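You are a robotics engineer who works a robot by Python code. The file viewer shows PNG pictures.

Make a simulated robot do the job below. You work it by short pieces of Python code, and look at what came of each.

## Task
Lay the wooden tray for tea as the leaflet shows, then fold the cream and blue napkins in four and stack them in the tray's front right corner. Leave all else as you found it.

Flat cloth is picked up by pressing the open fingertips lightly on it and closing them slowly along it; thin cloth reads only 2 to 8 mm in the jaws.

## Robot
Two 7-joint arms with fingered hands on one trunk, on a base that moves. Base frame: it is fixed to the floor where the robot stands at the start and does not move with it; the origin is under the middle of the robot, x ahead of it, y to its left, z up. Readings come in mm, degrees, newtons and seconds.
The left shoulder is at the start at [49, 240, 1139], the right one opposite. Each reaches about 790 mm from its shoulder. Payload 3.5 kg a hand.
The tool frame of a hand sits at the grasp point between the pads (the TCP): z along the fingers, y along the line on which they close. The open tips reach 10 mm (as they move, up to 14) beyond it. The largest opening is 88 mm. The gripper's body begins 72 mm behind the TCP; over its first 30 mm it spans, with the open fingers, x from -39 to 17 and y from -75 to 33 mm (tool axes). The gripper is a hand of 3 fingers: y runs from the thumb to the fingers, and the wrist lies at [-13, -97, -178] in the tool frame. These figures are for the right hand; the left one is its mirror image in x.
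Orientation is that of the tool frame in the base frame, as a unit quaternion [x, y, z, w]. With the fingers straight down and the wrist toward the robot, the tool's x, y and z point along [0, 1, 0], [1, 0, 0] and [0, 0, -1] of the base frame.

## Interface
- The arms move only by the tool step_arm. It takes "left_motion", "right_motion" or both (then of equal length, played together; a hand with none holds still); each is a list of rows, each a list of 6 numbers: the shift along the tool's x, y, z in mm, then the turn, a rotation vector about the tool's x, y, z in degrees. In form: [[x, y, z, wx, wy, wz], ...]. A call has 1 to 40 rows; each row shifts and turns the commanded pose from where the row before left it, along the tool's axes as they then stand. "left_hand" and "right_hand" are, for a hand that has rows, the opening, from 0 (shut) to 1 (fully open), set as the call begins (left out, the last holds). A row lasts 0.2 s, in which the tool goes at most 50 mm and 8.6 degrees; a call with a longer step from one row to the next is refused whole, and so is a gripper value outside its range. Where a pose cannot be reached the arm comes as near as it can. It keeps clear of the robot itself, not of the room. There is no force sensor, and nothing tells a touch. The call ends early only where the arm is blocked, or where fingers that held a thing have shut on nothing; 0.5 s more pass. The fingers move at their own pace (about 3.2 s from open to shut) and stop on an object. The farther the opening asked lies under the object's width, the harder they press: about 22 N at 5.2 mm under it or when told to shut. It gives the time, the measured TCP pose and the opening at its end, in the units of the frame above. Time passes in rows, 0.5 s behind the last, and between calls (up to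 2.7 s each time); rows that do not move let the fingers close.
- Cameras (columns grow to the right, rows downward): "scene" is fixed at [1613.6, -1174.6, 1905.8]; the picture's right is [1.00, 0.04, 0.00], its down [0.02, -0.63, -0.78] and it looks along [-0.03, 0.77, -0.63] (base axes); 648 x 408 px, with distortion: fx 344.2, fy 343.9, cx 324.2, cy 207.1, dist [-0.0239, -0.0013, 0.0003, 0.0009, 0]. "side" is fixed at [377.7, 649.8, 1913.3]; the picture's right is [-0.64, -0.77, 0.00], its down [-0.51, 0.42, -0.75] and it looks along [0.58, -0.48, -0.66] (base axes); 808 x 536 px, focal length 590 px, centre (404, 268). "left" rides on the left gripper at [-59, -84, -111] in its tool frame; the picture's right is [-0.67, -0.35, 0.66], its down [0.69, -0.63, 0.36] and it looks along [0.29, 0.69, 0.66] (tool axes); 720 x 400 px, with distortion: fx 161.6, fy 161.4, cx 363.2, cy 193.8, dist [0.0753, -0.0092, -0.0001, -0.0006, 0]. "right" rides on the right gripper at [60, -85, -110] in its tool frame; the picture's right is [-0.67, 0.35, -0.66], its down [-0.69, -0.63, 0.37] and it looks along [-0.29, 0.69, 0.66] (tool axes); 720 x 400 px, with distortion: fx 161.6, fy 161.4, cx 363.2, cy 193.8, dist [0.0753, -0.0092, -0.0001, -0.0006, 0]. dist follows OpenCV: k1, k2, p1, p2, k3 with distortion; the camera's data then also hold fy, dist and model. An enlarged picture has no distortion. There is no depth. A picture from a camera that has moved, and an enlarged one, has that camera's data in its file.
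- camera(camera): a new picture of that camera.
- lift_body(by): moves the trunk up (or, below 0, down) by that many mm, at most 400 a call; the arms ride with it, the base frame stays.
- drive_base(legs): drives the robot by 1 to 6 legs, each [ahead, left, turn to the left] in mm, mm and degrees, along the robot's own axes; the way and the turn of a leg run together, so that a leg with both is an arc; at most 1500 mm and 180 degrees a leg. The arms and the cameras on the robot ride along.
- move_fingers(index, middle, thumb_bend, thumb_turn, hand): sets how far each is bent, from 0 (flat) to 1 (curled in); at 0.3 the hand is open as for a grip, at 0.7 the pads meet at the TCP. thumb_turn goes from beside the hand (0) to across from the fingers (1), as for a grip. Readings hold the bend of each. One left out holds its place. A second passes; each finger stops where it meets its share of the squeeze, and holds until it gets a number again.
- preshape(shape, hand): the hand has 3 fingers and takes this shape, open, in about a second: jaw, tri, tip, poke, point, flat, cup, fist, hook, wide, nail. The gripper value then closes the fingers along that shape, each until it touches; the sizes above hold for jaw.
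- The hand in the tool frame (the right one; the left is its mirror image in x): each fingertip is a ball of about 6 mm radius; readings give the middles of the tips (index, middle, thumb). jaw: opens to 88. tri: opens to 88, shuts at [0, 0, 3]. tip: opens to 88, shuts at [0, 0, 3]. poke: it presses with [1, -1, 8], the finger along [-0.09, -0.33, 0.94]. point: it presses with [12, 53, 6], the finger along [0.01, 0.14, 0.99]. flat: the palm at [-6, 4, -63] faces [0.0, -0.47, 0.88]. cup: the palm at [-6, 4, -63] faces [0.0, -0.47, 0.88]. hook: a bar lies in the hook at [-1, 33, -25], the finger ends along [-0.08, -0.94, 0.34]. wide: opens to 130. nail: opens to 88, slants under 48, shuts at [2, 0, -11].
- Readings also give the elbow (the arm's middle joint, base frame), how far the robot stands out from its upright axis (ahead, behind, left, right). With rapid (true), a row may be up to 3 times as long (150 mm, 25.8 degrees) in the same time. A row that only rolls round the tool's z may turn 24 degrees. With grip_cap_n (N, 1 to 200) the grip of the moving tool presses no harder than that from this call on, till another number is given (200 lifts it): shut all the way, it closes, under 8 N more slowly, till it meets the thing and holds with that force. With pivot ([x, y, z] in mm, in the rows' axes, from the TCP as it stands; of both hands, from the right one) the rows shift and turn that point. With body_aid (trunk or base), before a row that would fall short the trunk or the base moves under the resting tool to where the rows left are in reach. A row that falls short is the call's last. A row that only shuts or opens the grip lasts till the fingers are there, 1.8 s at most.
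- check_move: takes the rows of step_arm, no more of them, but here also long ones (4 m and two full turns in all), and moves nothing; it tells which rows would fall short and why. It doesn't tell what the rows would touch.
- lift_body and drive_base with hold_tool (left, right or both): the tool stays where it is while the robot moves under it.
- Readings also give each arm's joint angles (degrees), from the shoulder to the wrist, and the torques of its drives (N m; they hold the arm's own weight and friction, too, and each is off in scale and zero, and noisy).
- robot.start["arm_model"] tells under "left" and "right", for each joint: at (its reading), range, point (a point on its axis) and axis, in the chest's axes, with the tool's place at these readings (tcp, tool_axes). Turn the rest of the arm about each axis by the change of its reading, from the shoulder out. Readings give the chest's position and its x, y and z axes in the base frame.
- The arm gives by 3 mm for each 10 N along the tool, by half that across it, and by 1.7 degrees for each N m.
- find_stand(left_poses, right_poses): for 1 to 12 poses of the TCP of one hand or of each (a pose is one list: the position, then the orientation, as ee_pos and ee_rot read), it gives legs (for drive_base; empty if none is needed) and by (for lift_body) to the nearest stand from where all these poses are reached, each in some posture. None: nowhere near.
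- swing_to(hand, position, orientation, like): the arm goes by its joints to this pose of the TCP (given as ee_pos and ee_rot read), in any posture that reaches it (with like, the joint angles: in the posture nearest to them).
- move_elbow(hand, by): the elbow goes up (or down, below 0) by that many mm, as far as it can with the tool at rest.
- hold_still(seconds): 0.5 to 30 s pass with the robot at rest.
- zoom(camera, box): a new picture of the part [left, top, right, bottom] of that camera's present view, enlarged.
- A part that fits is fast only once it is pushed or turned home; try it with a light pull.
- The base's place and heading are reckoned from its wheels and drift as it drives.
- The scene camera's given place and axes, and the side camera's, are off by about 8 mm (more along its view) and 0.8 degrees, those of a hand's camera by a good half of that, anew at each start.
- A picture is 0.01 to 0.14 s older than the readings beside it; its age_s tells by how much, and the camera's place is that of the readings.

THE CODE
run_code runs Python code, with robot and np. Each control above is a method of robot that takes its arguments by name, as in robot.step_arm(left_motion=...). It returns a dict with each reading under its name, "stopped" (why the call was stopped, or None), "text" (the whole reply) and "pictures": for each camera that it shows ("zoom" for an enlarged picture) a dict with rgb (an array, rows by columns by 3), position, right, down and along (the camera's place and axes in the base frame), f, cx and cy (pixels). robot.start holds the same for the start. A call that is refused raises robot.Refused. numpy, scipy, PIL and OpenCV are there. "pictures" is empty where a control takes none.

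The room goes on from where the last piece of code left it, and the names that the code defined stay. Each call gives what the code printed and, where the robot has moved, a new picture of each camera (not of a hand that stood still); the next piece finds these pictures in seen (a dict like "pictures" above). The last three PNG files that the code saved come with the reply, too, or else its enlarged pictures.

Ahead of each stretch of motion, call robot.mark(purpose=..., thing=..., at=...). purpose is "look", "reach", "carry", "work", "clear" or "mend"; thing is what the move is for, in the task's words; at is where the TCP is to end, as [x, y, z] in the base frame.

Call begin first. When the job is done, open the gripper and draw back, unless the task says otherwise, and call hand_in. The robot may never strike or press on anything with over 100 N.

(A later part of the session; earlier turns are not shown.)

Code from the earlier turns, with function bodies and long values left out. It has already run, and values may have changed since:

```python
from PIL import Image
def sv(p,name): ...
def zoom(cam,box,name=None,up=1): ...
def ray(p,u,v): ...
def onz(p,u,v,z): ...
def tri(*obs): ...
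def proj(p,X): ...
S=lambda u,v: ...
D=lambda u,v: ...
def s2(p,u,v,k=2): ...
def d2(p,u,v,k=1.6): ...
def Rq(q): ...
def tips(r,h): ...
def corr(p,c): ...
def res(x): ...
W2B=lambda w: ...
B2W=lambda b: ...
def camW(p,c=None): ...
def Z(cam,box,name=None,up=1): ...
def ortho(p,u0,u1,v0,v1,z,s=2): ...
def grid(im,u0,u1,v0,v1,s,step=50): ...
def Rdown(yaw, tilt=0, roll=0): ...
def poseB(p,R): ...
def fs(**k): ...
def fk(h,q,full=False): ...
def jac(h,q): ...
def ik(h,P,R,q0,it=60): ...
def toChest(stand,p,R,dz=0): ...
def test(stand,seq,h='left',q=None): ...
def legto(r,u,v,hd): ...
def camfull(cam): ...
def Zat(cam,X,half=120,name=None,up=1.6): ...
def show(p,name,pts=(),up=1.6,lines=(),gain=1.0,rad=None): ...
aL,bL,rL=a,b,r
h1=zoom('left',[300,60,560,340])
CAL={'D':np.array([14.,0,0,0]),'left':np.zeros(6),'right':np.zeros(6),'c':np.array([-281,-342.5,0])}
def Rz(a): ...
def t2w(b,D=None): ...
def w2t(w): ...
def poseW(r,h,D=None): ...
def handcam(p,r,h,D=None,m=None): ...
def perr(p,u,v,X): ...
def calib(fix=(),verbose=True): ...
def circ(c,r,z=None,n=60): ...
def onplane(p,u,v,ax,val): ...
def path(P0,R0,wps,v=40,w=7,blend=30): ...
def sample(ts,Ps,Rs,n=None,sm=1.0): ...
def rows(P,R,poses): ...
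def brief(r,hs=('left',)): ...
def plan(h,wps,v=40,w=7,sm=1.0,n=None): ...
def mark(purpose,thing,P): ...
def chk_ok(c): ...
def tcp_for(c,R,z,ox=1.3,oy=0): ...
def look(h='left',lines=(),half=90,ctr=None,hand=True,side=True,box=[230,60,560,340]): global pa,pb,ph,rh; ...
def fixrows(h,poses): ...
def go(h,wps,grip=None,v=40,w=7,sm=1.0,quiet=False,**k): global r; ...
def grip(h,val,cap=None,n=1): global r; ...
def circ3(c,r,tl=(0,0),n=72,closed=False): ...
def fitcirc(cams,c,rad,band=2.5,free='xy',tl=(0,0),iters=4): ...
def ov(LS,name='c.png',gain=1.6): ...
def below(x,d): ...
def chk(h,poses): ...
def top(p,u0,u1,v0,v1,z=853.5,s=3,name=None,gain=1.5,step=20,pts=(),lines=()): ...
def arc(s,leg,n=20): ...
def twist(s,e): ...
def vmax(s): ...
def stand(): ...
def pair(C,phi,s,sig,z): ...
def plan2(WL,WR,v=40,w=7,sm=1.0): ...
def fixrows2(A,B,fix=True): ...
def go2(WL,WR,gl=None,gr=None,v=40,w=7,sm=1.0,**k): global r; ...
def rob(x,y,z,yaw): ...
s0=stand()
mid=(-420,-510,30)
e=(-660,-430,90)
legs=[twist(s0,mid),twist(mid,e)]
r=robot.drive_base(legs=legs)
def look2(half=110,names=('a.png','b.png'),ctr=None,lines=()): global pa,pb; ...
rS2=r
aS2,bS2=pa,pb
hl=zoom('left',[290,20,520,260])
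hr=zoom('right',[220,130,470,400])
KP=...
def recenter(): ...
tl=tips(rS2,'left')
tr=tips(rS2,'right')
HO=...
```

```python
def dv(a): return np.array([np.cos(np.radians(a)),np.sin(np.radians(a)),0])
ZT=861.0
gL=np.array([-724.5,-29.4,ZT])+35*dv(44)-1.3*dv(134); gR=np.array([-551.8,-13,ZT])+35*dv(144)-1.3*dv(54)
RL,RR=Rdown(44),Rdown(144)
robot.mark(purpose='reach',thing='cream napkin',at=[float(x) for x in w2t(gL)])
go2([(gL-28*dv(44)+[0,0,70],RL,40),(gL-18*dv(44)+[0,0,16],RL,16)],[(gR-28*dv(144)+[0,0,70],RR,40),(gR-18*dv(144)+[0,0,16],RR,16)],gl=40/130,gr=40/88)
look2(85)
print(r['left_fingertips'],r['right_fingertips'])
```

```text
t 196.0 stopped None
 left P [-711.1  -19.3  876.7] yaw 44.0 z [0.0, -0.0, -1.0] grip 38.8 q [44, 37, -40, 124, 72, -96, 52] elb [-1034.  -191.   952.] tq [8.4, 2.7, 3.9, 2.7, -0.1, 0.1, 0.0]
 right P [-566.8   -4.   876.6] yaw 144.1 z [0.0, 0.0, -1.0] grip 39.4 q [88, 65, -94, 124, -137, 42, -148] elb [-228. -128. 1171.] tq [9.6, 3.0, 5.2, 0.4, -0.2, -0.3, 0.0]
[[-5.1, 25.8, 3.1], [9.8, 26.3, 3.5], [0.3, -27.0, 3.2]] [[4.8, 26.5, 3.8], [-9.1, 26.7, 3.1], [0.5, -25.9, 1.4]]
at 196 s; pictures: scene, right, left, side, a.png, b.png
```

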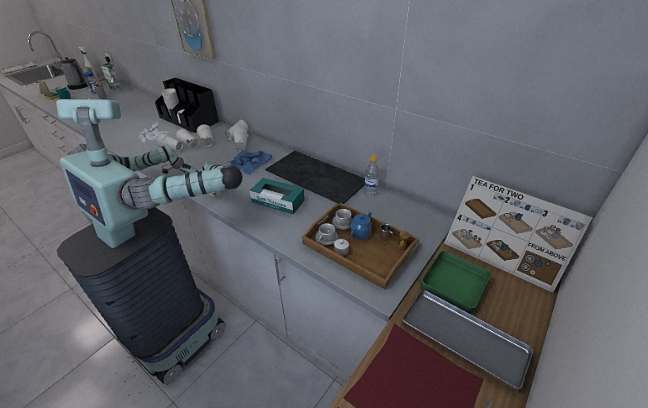

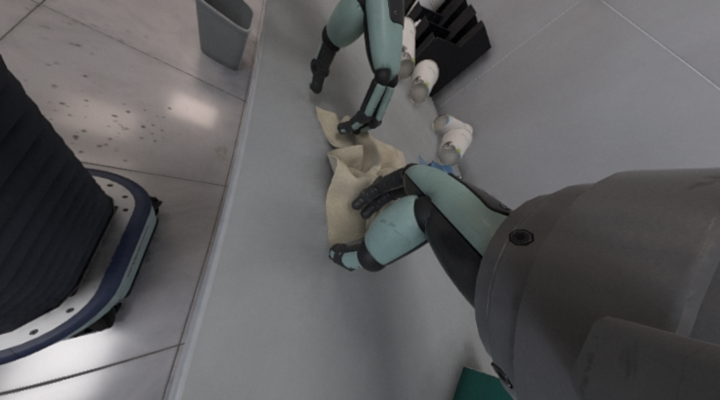

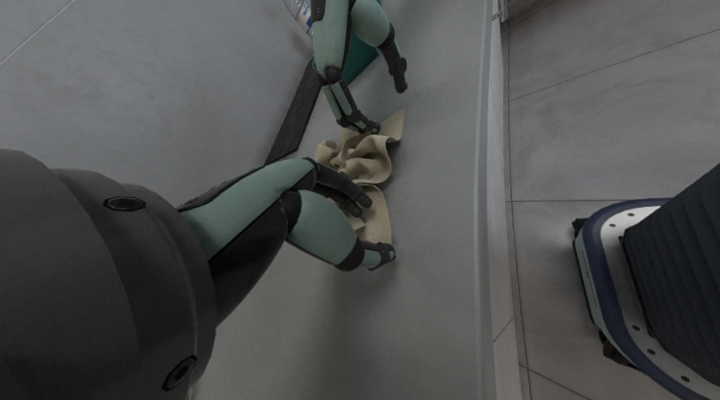

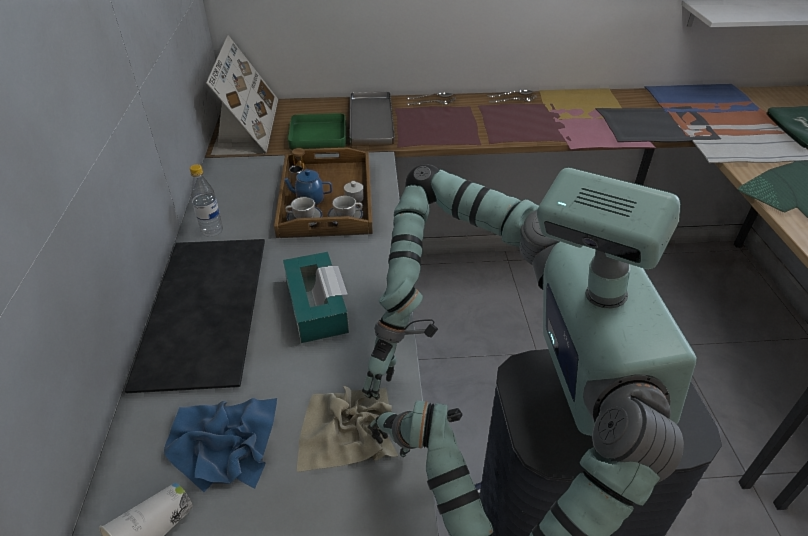

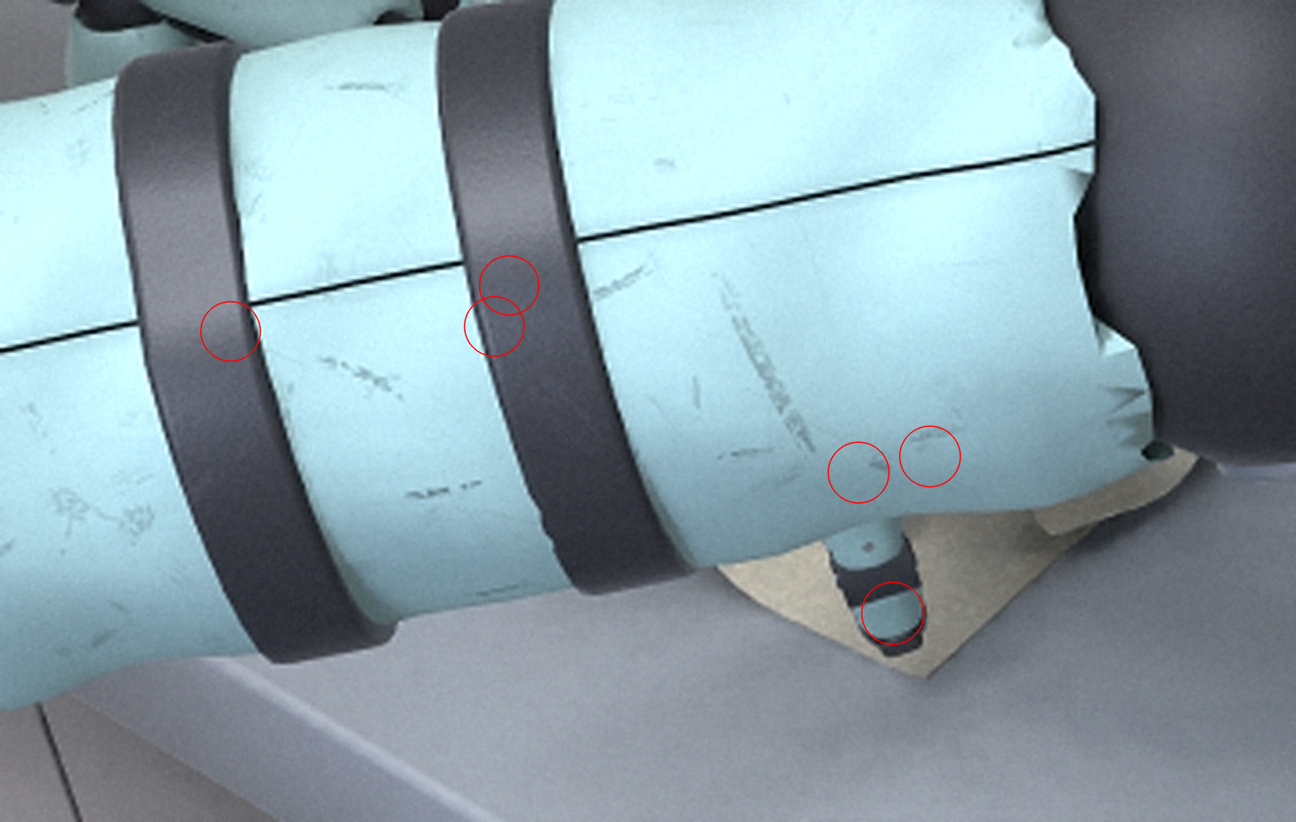

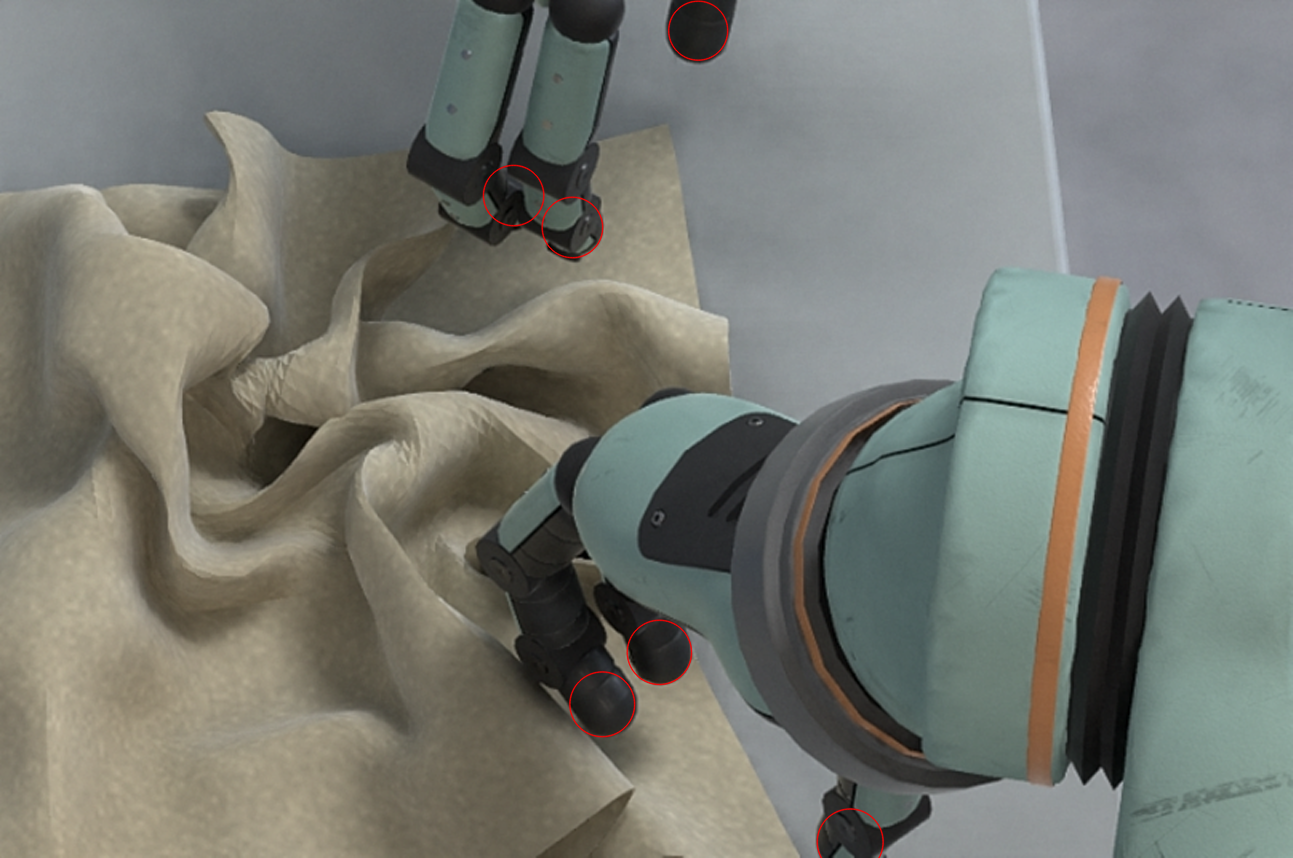

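```python
go2([(gL-4*dv(44)+[0,0,7],RL,8),(gL,RL,3)],[(gR-4*dv(144)+[0,0,7],RR,8),(gR,RR,3)])
print(r['left_fingertips'],r['right_fingertips'])
def hands(up=1.15,boxL=[290,140,470,320],boxR=[255,140,435,320],name='c.png',gain=1.7):
    global hL,hR
    hL=handcam(zoom('left',boxL),r,'left'); hR=handcam(zoom('right',boxR),r,'right')
    a=show(hL,None,up=2,gain=gain)[:,300:1140]; b=show(hR,None,up=2,gain=gain)[:,300:1140]
    Image.fromarray(np.hstack([a,b])).save(name)
look2(85,names=(None,'b.png')); hands()
```

```text
t 197.5 stopped None
 left P [-699.    -5.9  861.7] yaw 44.0 z [0.0, -0.0, -1.0] grip 39.1 q [45, 34, -42, 119, 68, -94, 49] elb [-1020.  -188.   945.] tq [8.3, 2.0, 3.1, 2.1, 0.1, 0.1, 0.0]
 right P [-581.2    6.6  861.6] yaw 144.1 z [0.0, 0.0, -1.0] grip 39.4 q [87, 61, -94, 120, -138, 42, -147] elb [-243. -116. 1158.] tq [9.7, 3.4, 5.0, 0.6, -0.2, -0.2, 0.0]
[[-5.1, 25.8, 3.1], [9.8, 26.3, 3.5], [0.3, -27.0, 3.2]] [[4.6, 25.3, 3.0], [-9.1, 26.7, 3.1], [0.5, -25.9, 1.4]]
at 198 s; pictures: scene, right, left, side, b.png, c.png
```

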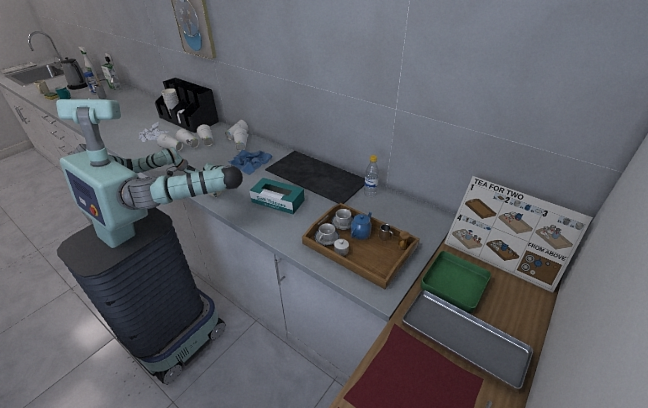

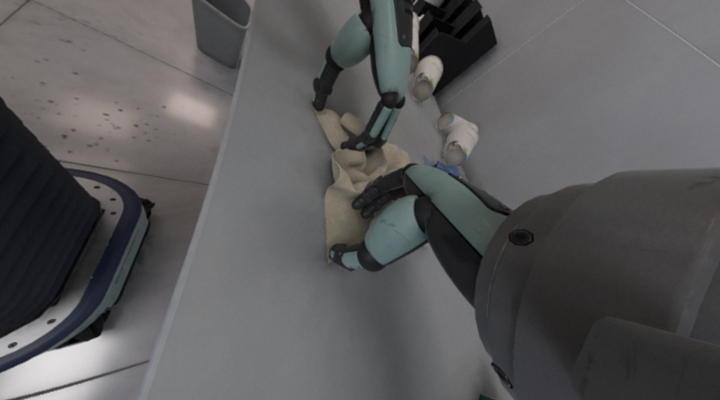

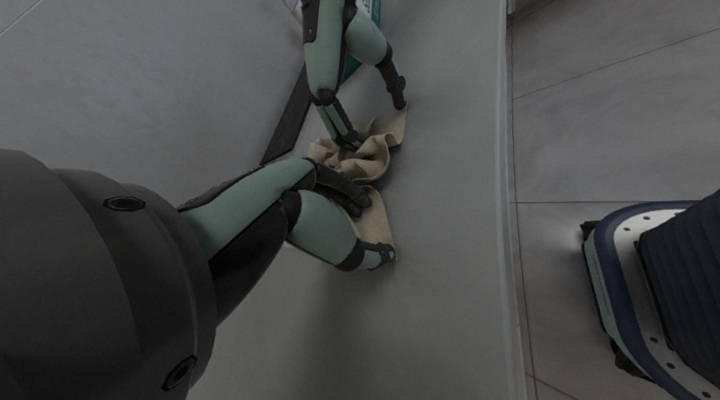

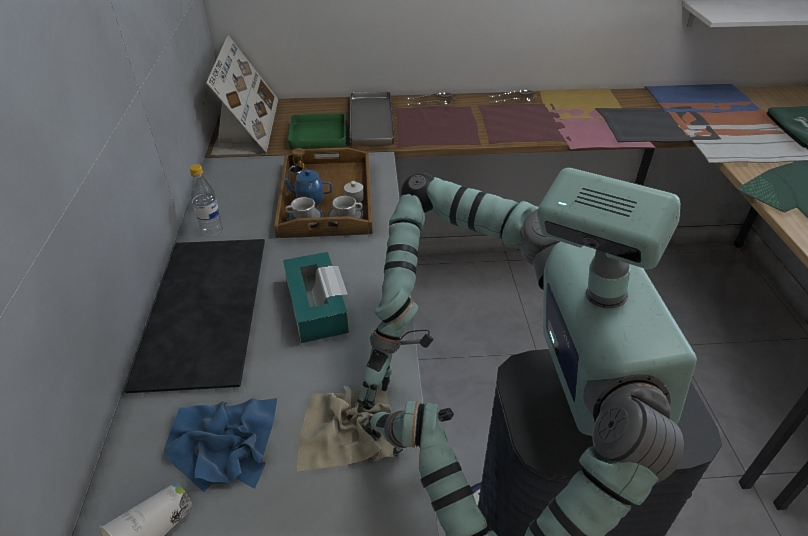

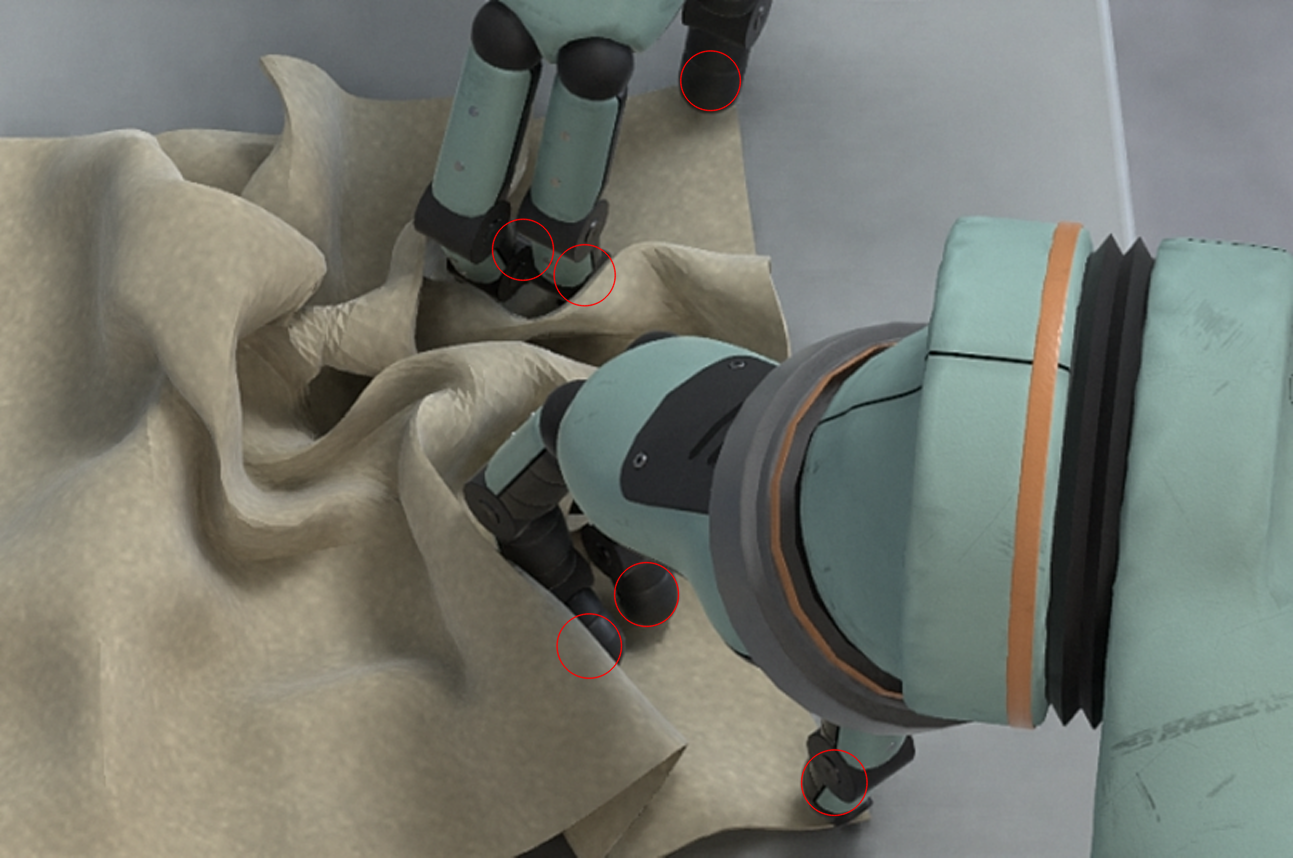

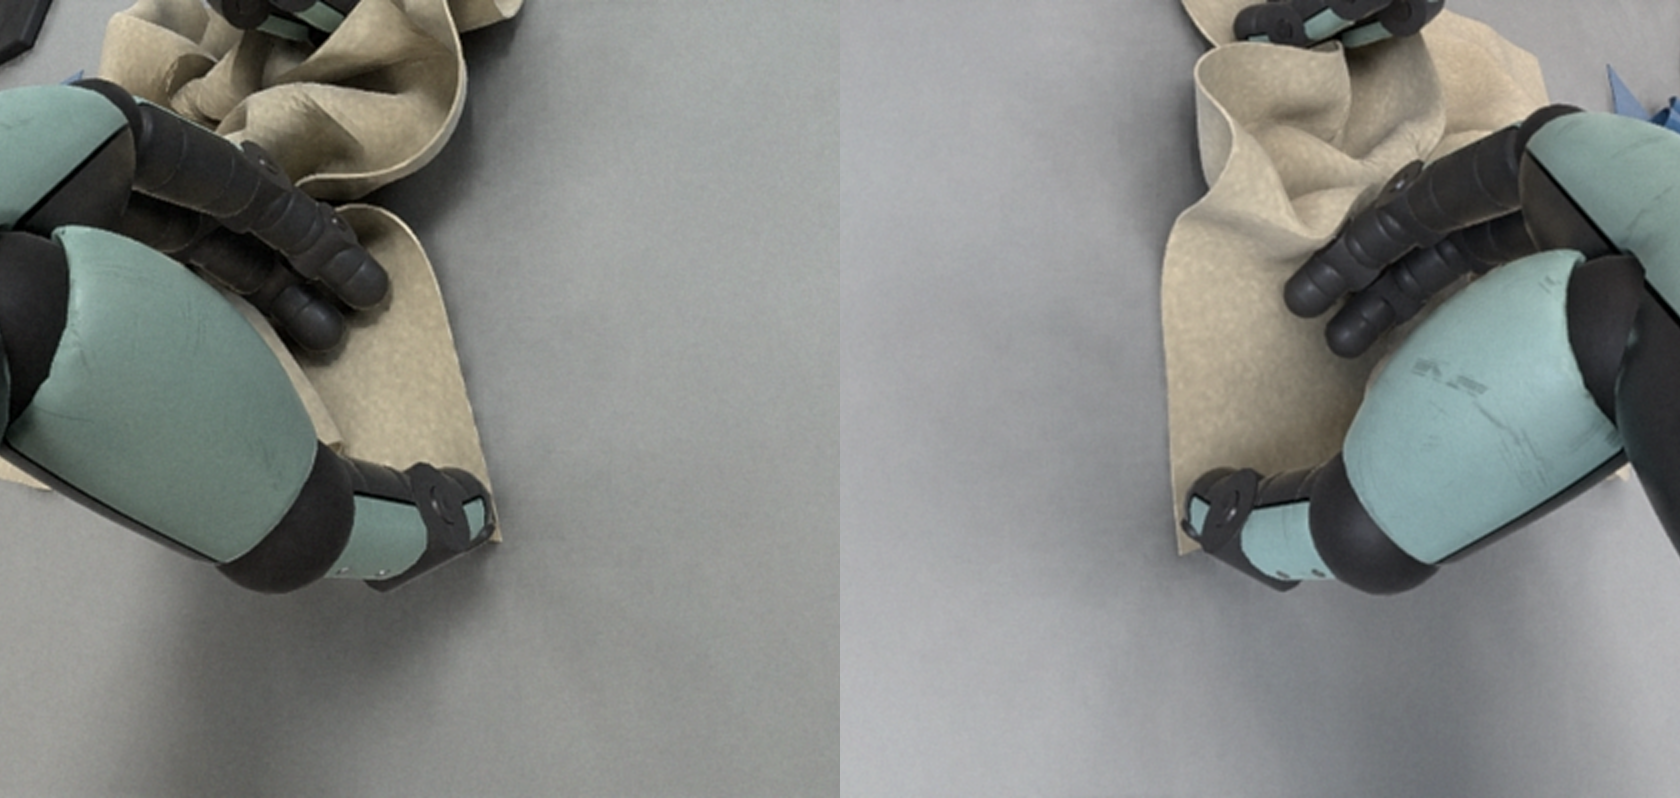

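```python
def grip2(gl,gr,dz=0,n=1,cap=None):
    global r
    a=dict(left_motion=[[0,0,float(dz),0,0,0]]+[[0]*6]*(n-1),right_motion=[[0,0,float(dz),0,0,0]]+[[0]*6]*(n-1),left_hand=float(gl),right_hand=float(gr))
    if cap: a['grip_cap_n']=cap
    r=robot.step_arm(**a); brief(r,('left','right')); print(r['left_fingertips'],r['right_fingertips'])
robot.mark(purpose='work',thing='cream napkin',at=[float(x) for x in w2t(gL)])
grip2(0,0,dz=1.2,n=9,cap=7)
look2(85,names=(None,'b.png')); hands()
```

```text
t 199.8 stopped None
 left P [-698.5   -6.2  862.4] yaw 44.0 z [0.0, 0.0, -1.0] grip 0.0 q [45, 34, -42, 119, 69, -94, 49] elb [-1019.  -187.   945.] tq [6.1, 2.6, 1.8, 1.5, 0.1, -0.1, -0.0]
 right P [-581.8    6.5  862.2] yaw 144.1 z [0.0, 0.0, -1.0] grip 0.0 q [87, 61, -94, 119, -138, 42, -147] elb [-245. -115. 1158.] tq [9.1, 3.0, 3.6, 0.2, -0.0, -0.0, 0.0]
[[-5.2, 2.8, 3.8], [9.2, 2.4, 4.8], [-0.4, -6.1, 4.3]] [[6.0, 2.4, 3.6], [-8.7, 2.9, 4.1], [0.2, -7.3, 4.0]]
at 200 s; pictures: scene, right, left, side, b.png, c.png
```

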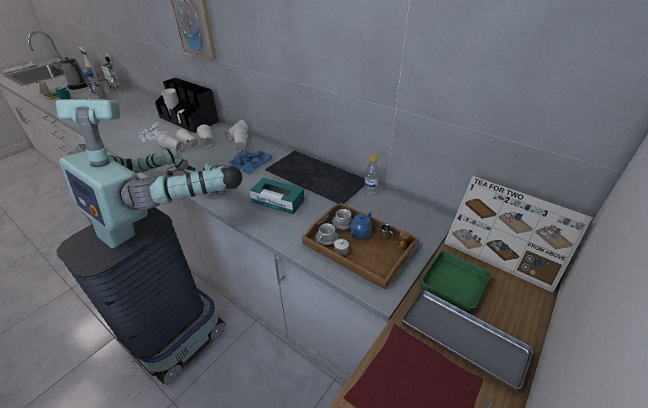

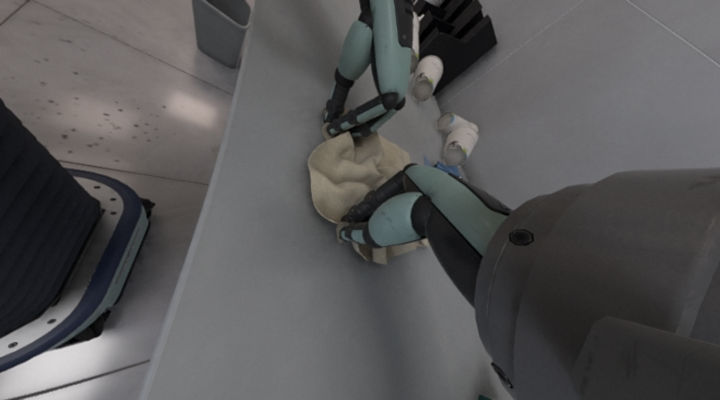

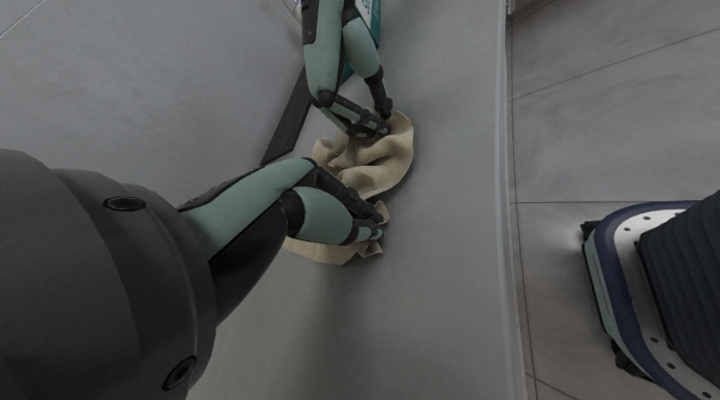

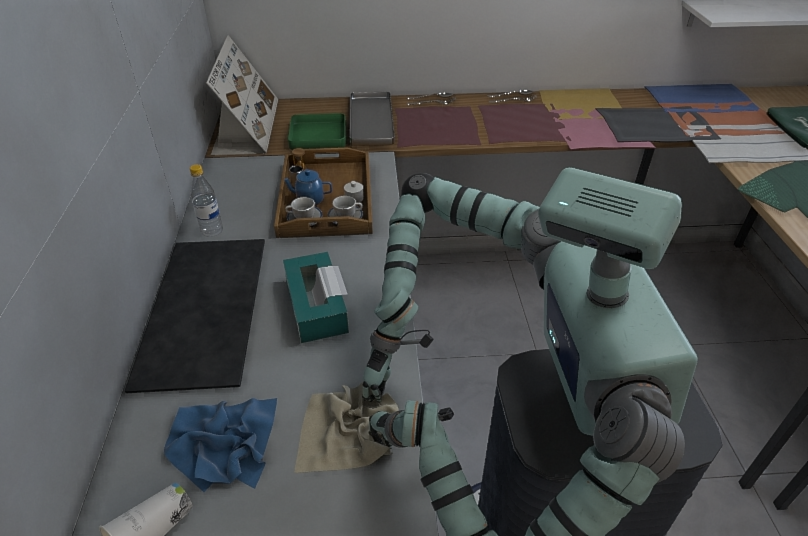

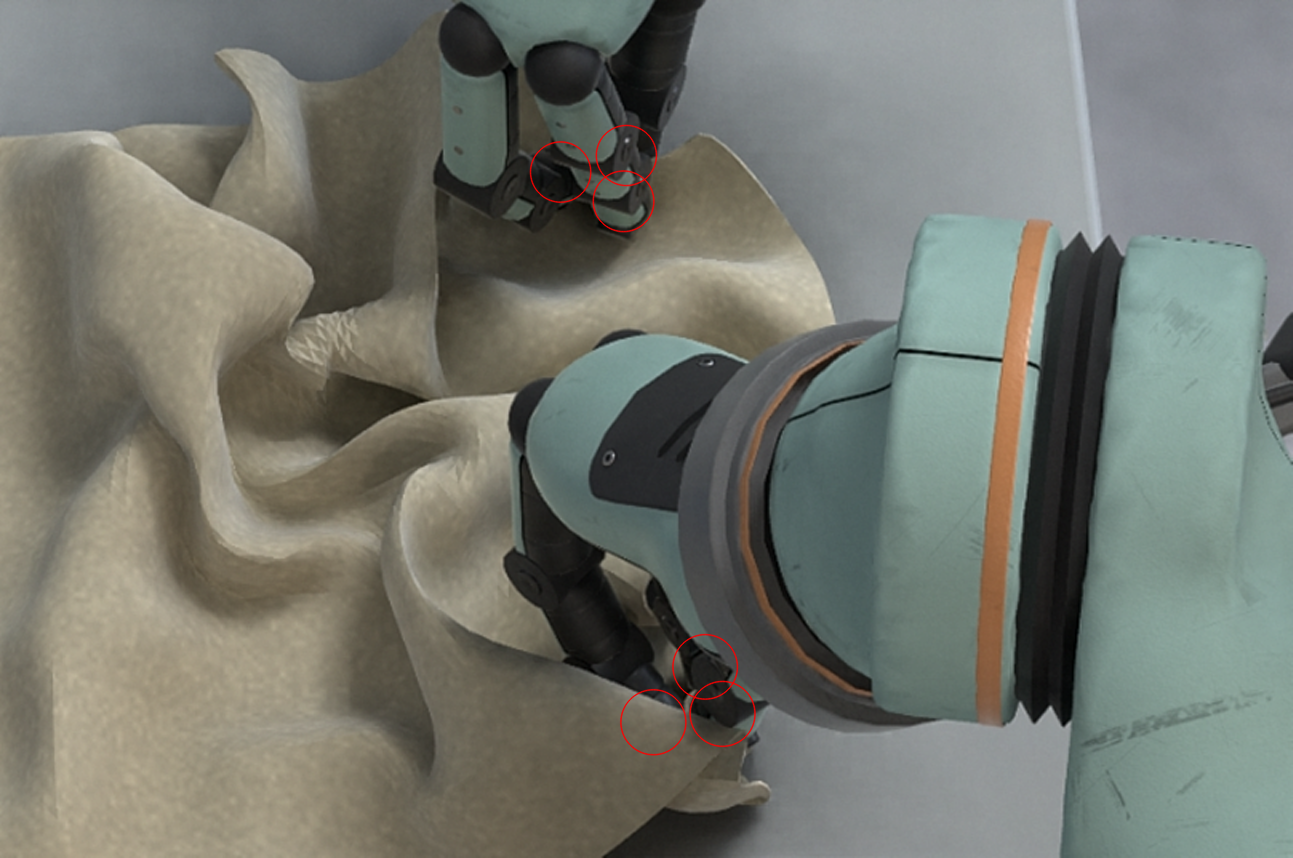

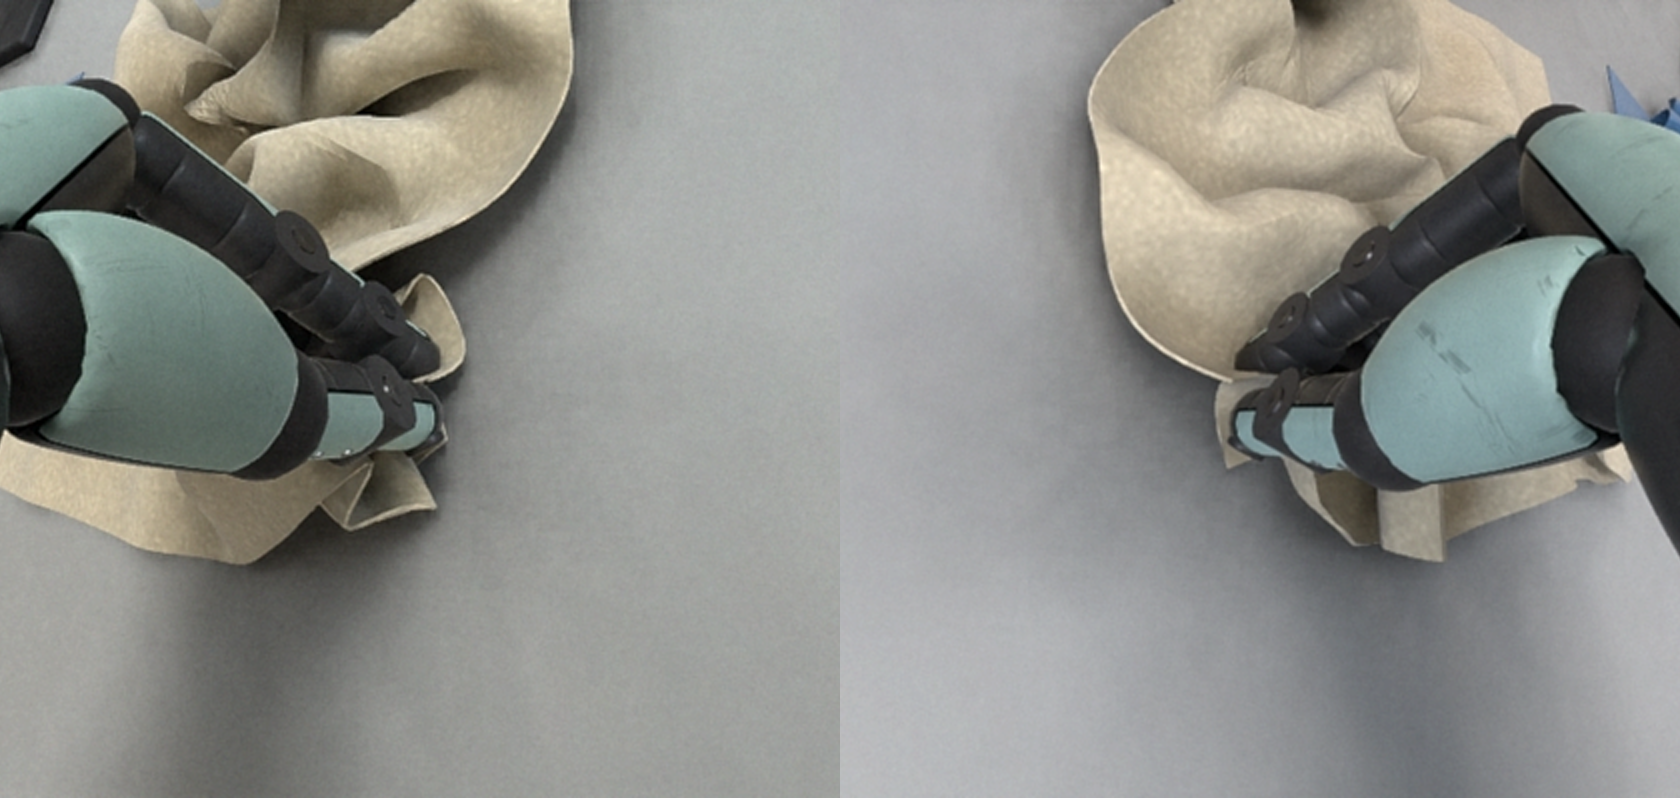

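```python
brief(r,['left','right'])
print(stand())
```

```text
t 199.8 stopped None
 left P [-698.5   -6.2  862.4] yaw 44.0 z [0.0, 0.0, -1.0] grip 0.0 q [45, 34, -42, 119, 69, -94, 49] elb [-1019.  -187.   945.] tq [6.1, 2.6, 1.8, 1.5, 0.1, -0.1, -0.0]
 right P [-581.8    6.5  862.2] yaw 144.1 z [0.0, 0.0, -1.0] grip 0.0 q [87, 61, -94, 119, -138, 42, -147] elb [-245. -115. 1158.] tq [9.1, 3.0, 3.6, 0.2, -0.0, -0.0, 0.0]
(np.float64(-650.7304547714784), np.float64(-441.50491383863823), np.float64(91.7706171597443))
at 200 s; pictures: none, as the robot has not moved
```

```python
look2(half=260,ctr=(-640,130,870))
p=robot.camera(camera='side')['pictures']['side']
Image.fromarray(p['rgb']).resize((1616,1072),Image.BICUBIC).save('c.png')
```

```text
at 200 s; pictures: a.png, b.png, c.png
```

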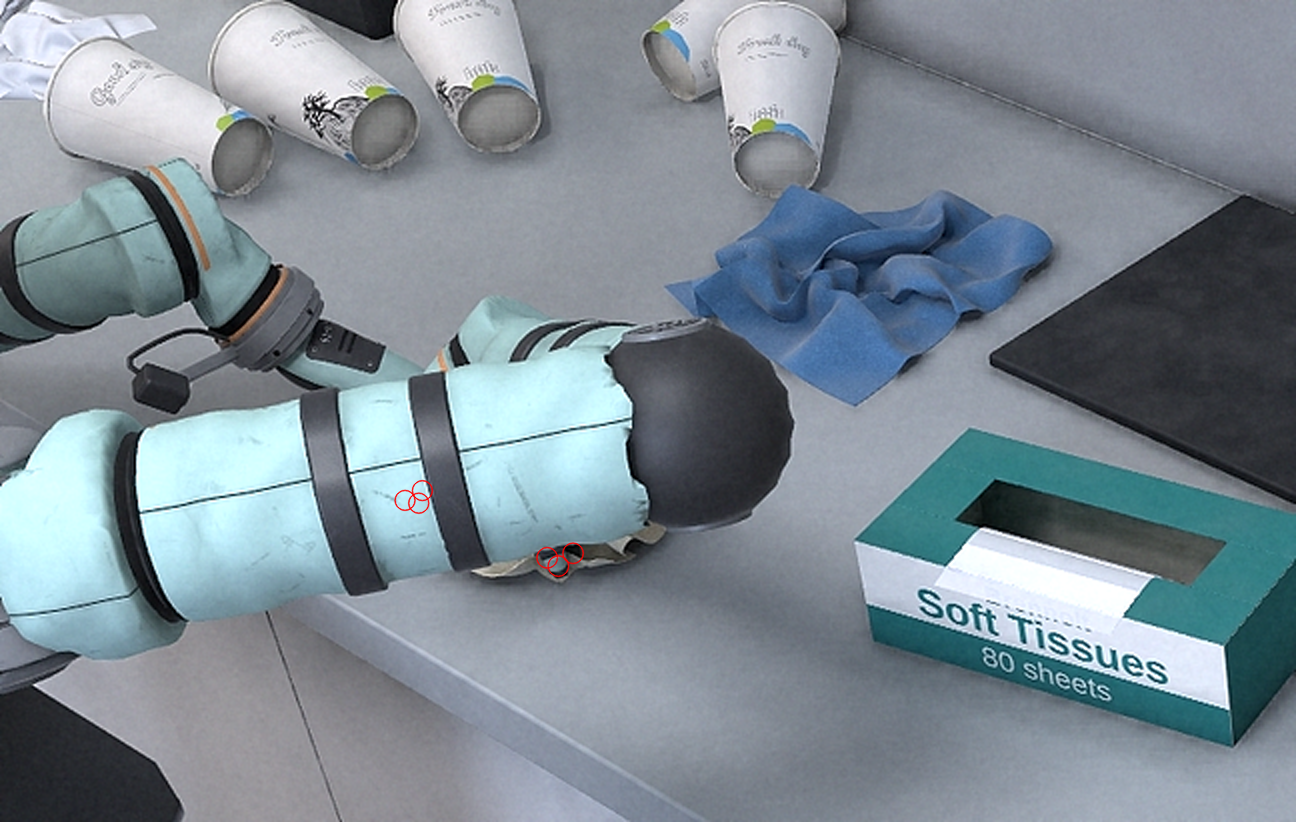

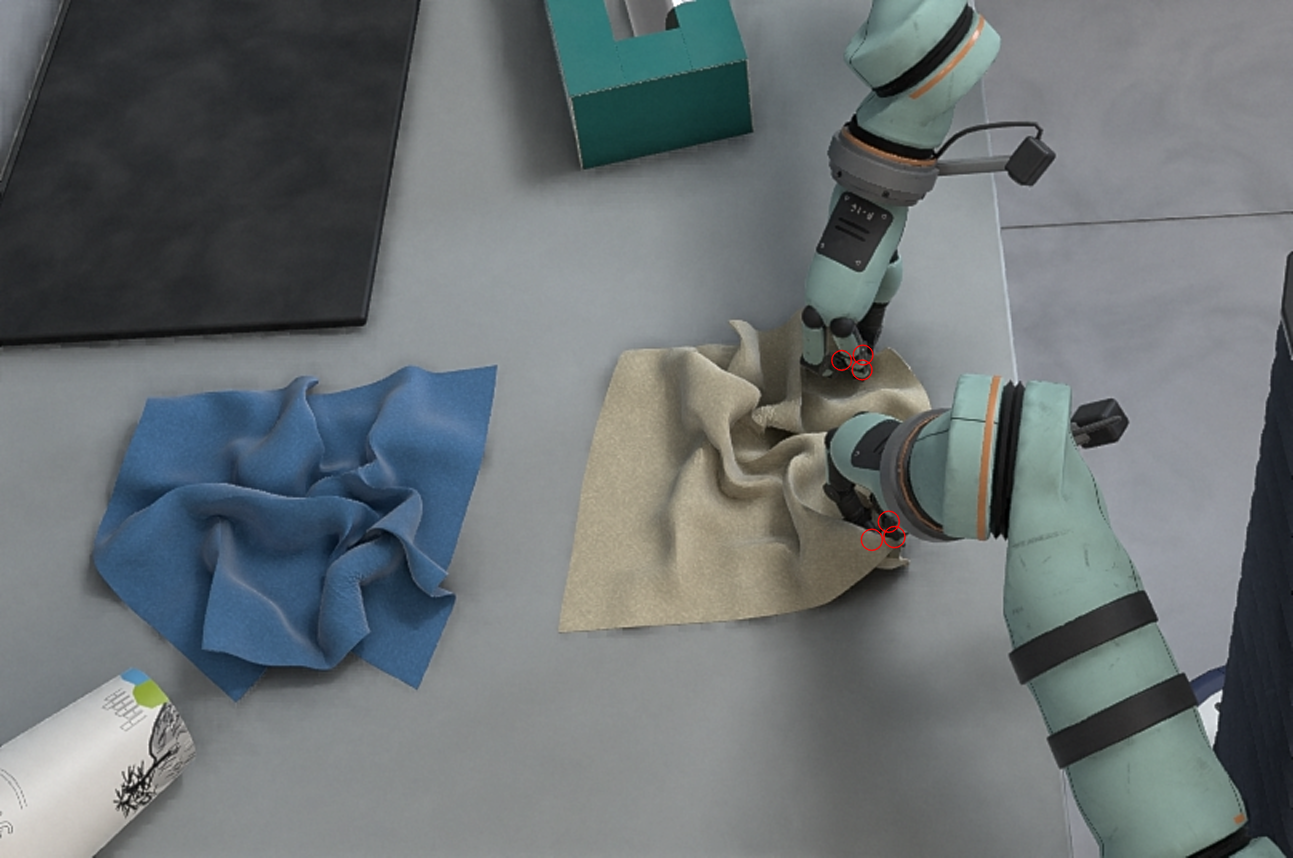

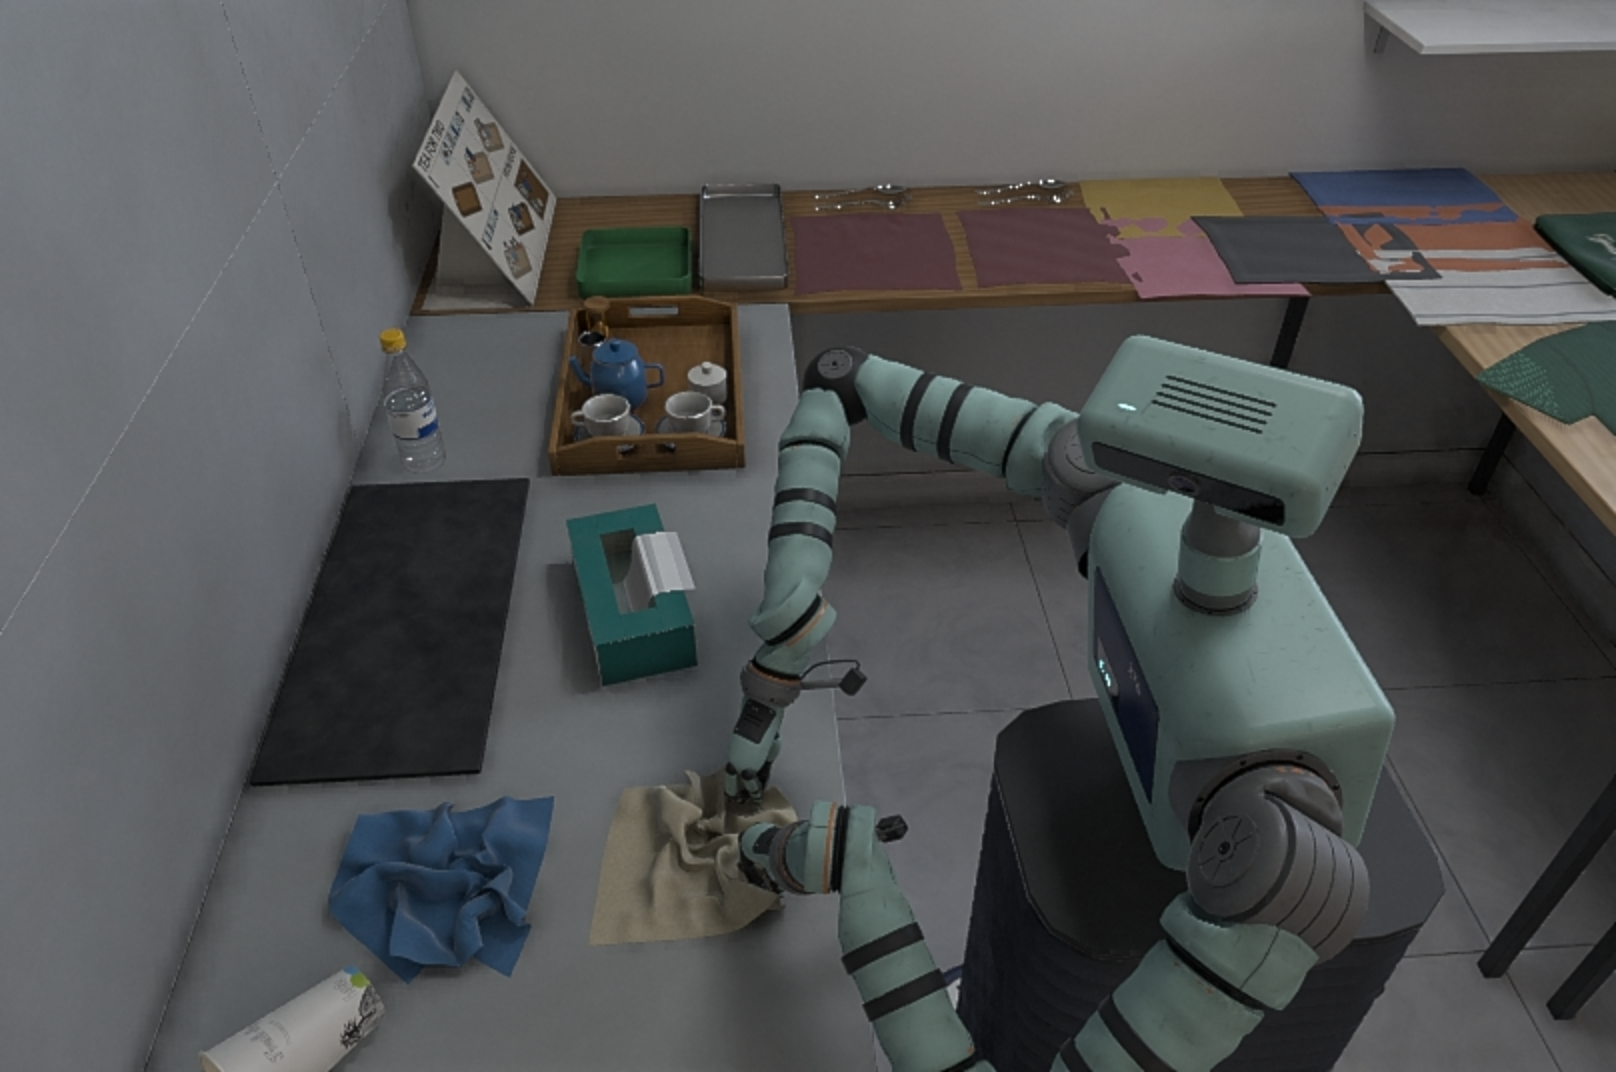

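```python
mark('work','cream napkin',(-715,0,925))
go2([((-698.5,-6,880),Rdown(44),10),((-715,0,925),Rdown(44),20)],[((-582,6.5,880),Rdown(144),10),((-565,3,925),Rdown(141),20)])
look2(half=170,ctr=(-640,40,890)); hands()
```

```text
t 201.8 stopped None
 left P [-715.3    0.8  924.9] yaw 44.0 z [-0.0, -0.01, -1.0] grip 0.0 q [52, 38, -38, 122, 82, -101, 55] elb [-1033.  -162.   985.] tq [9.0, 2.9, 4.2, 2.1, -0.1, 0.1, 0.0]
 right P [-564.9    3.   925.8] yaw 141.1 z [-0.01, -0.0, -1.0] grip 0.0 q [94, 68, -92, 126, -128, 45, -150] elb [-224. -136. 1201.] tq [9.4, 3.2, 5.5, -0.3, -0.2, -0.2, 0.0]
at 202 s; pictures: scene, right, left, side, a.png, b.png, c.png
```

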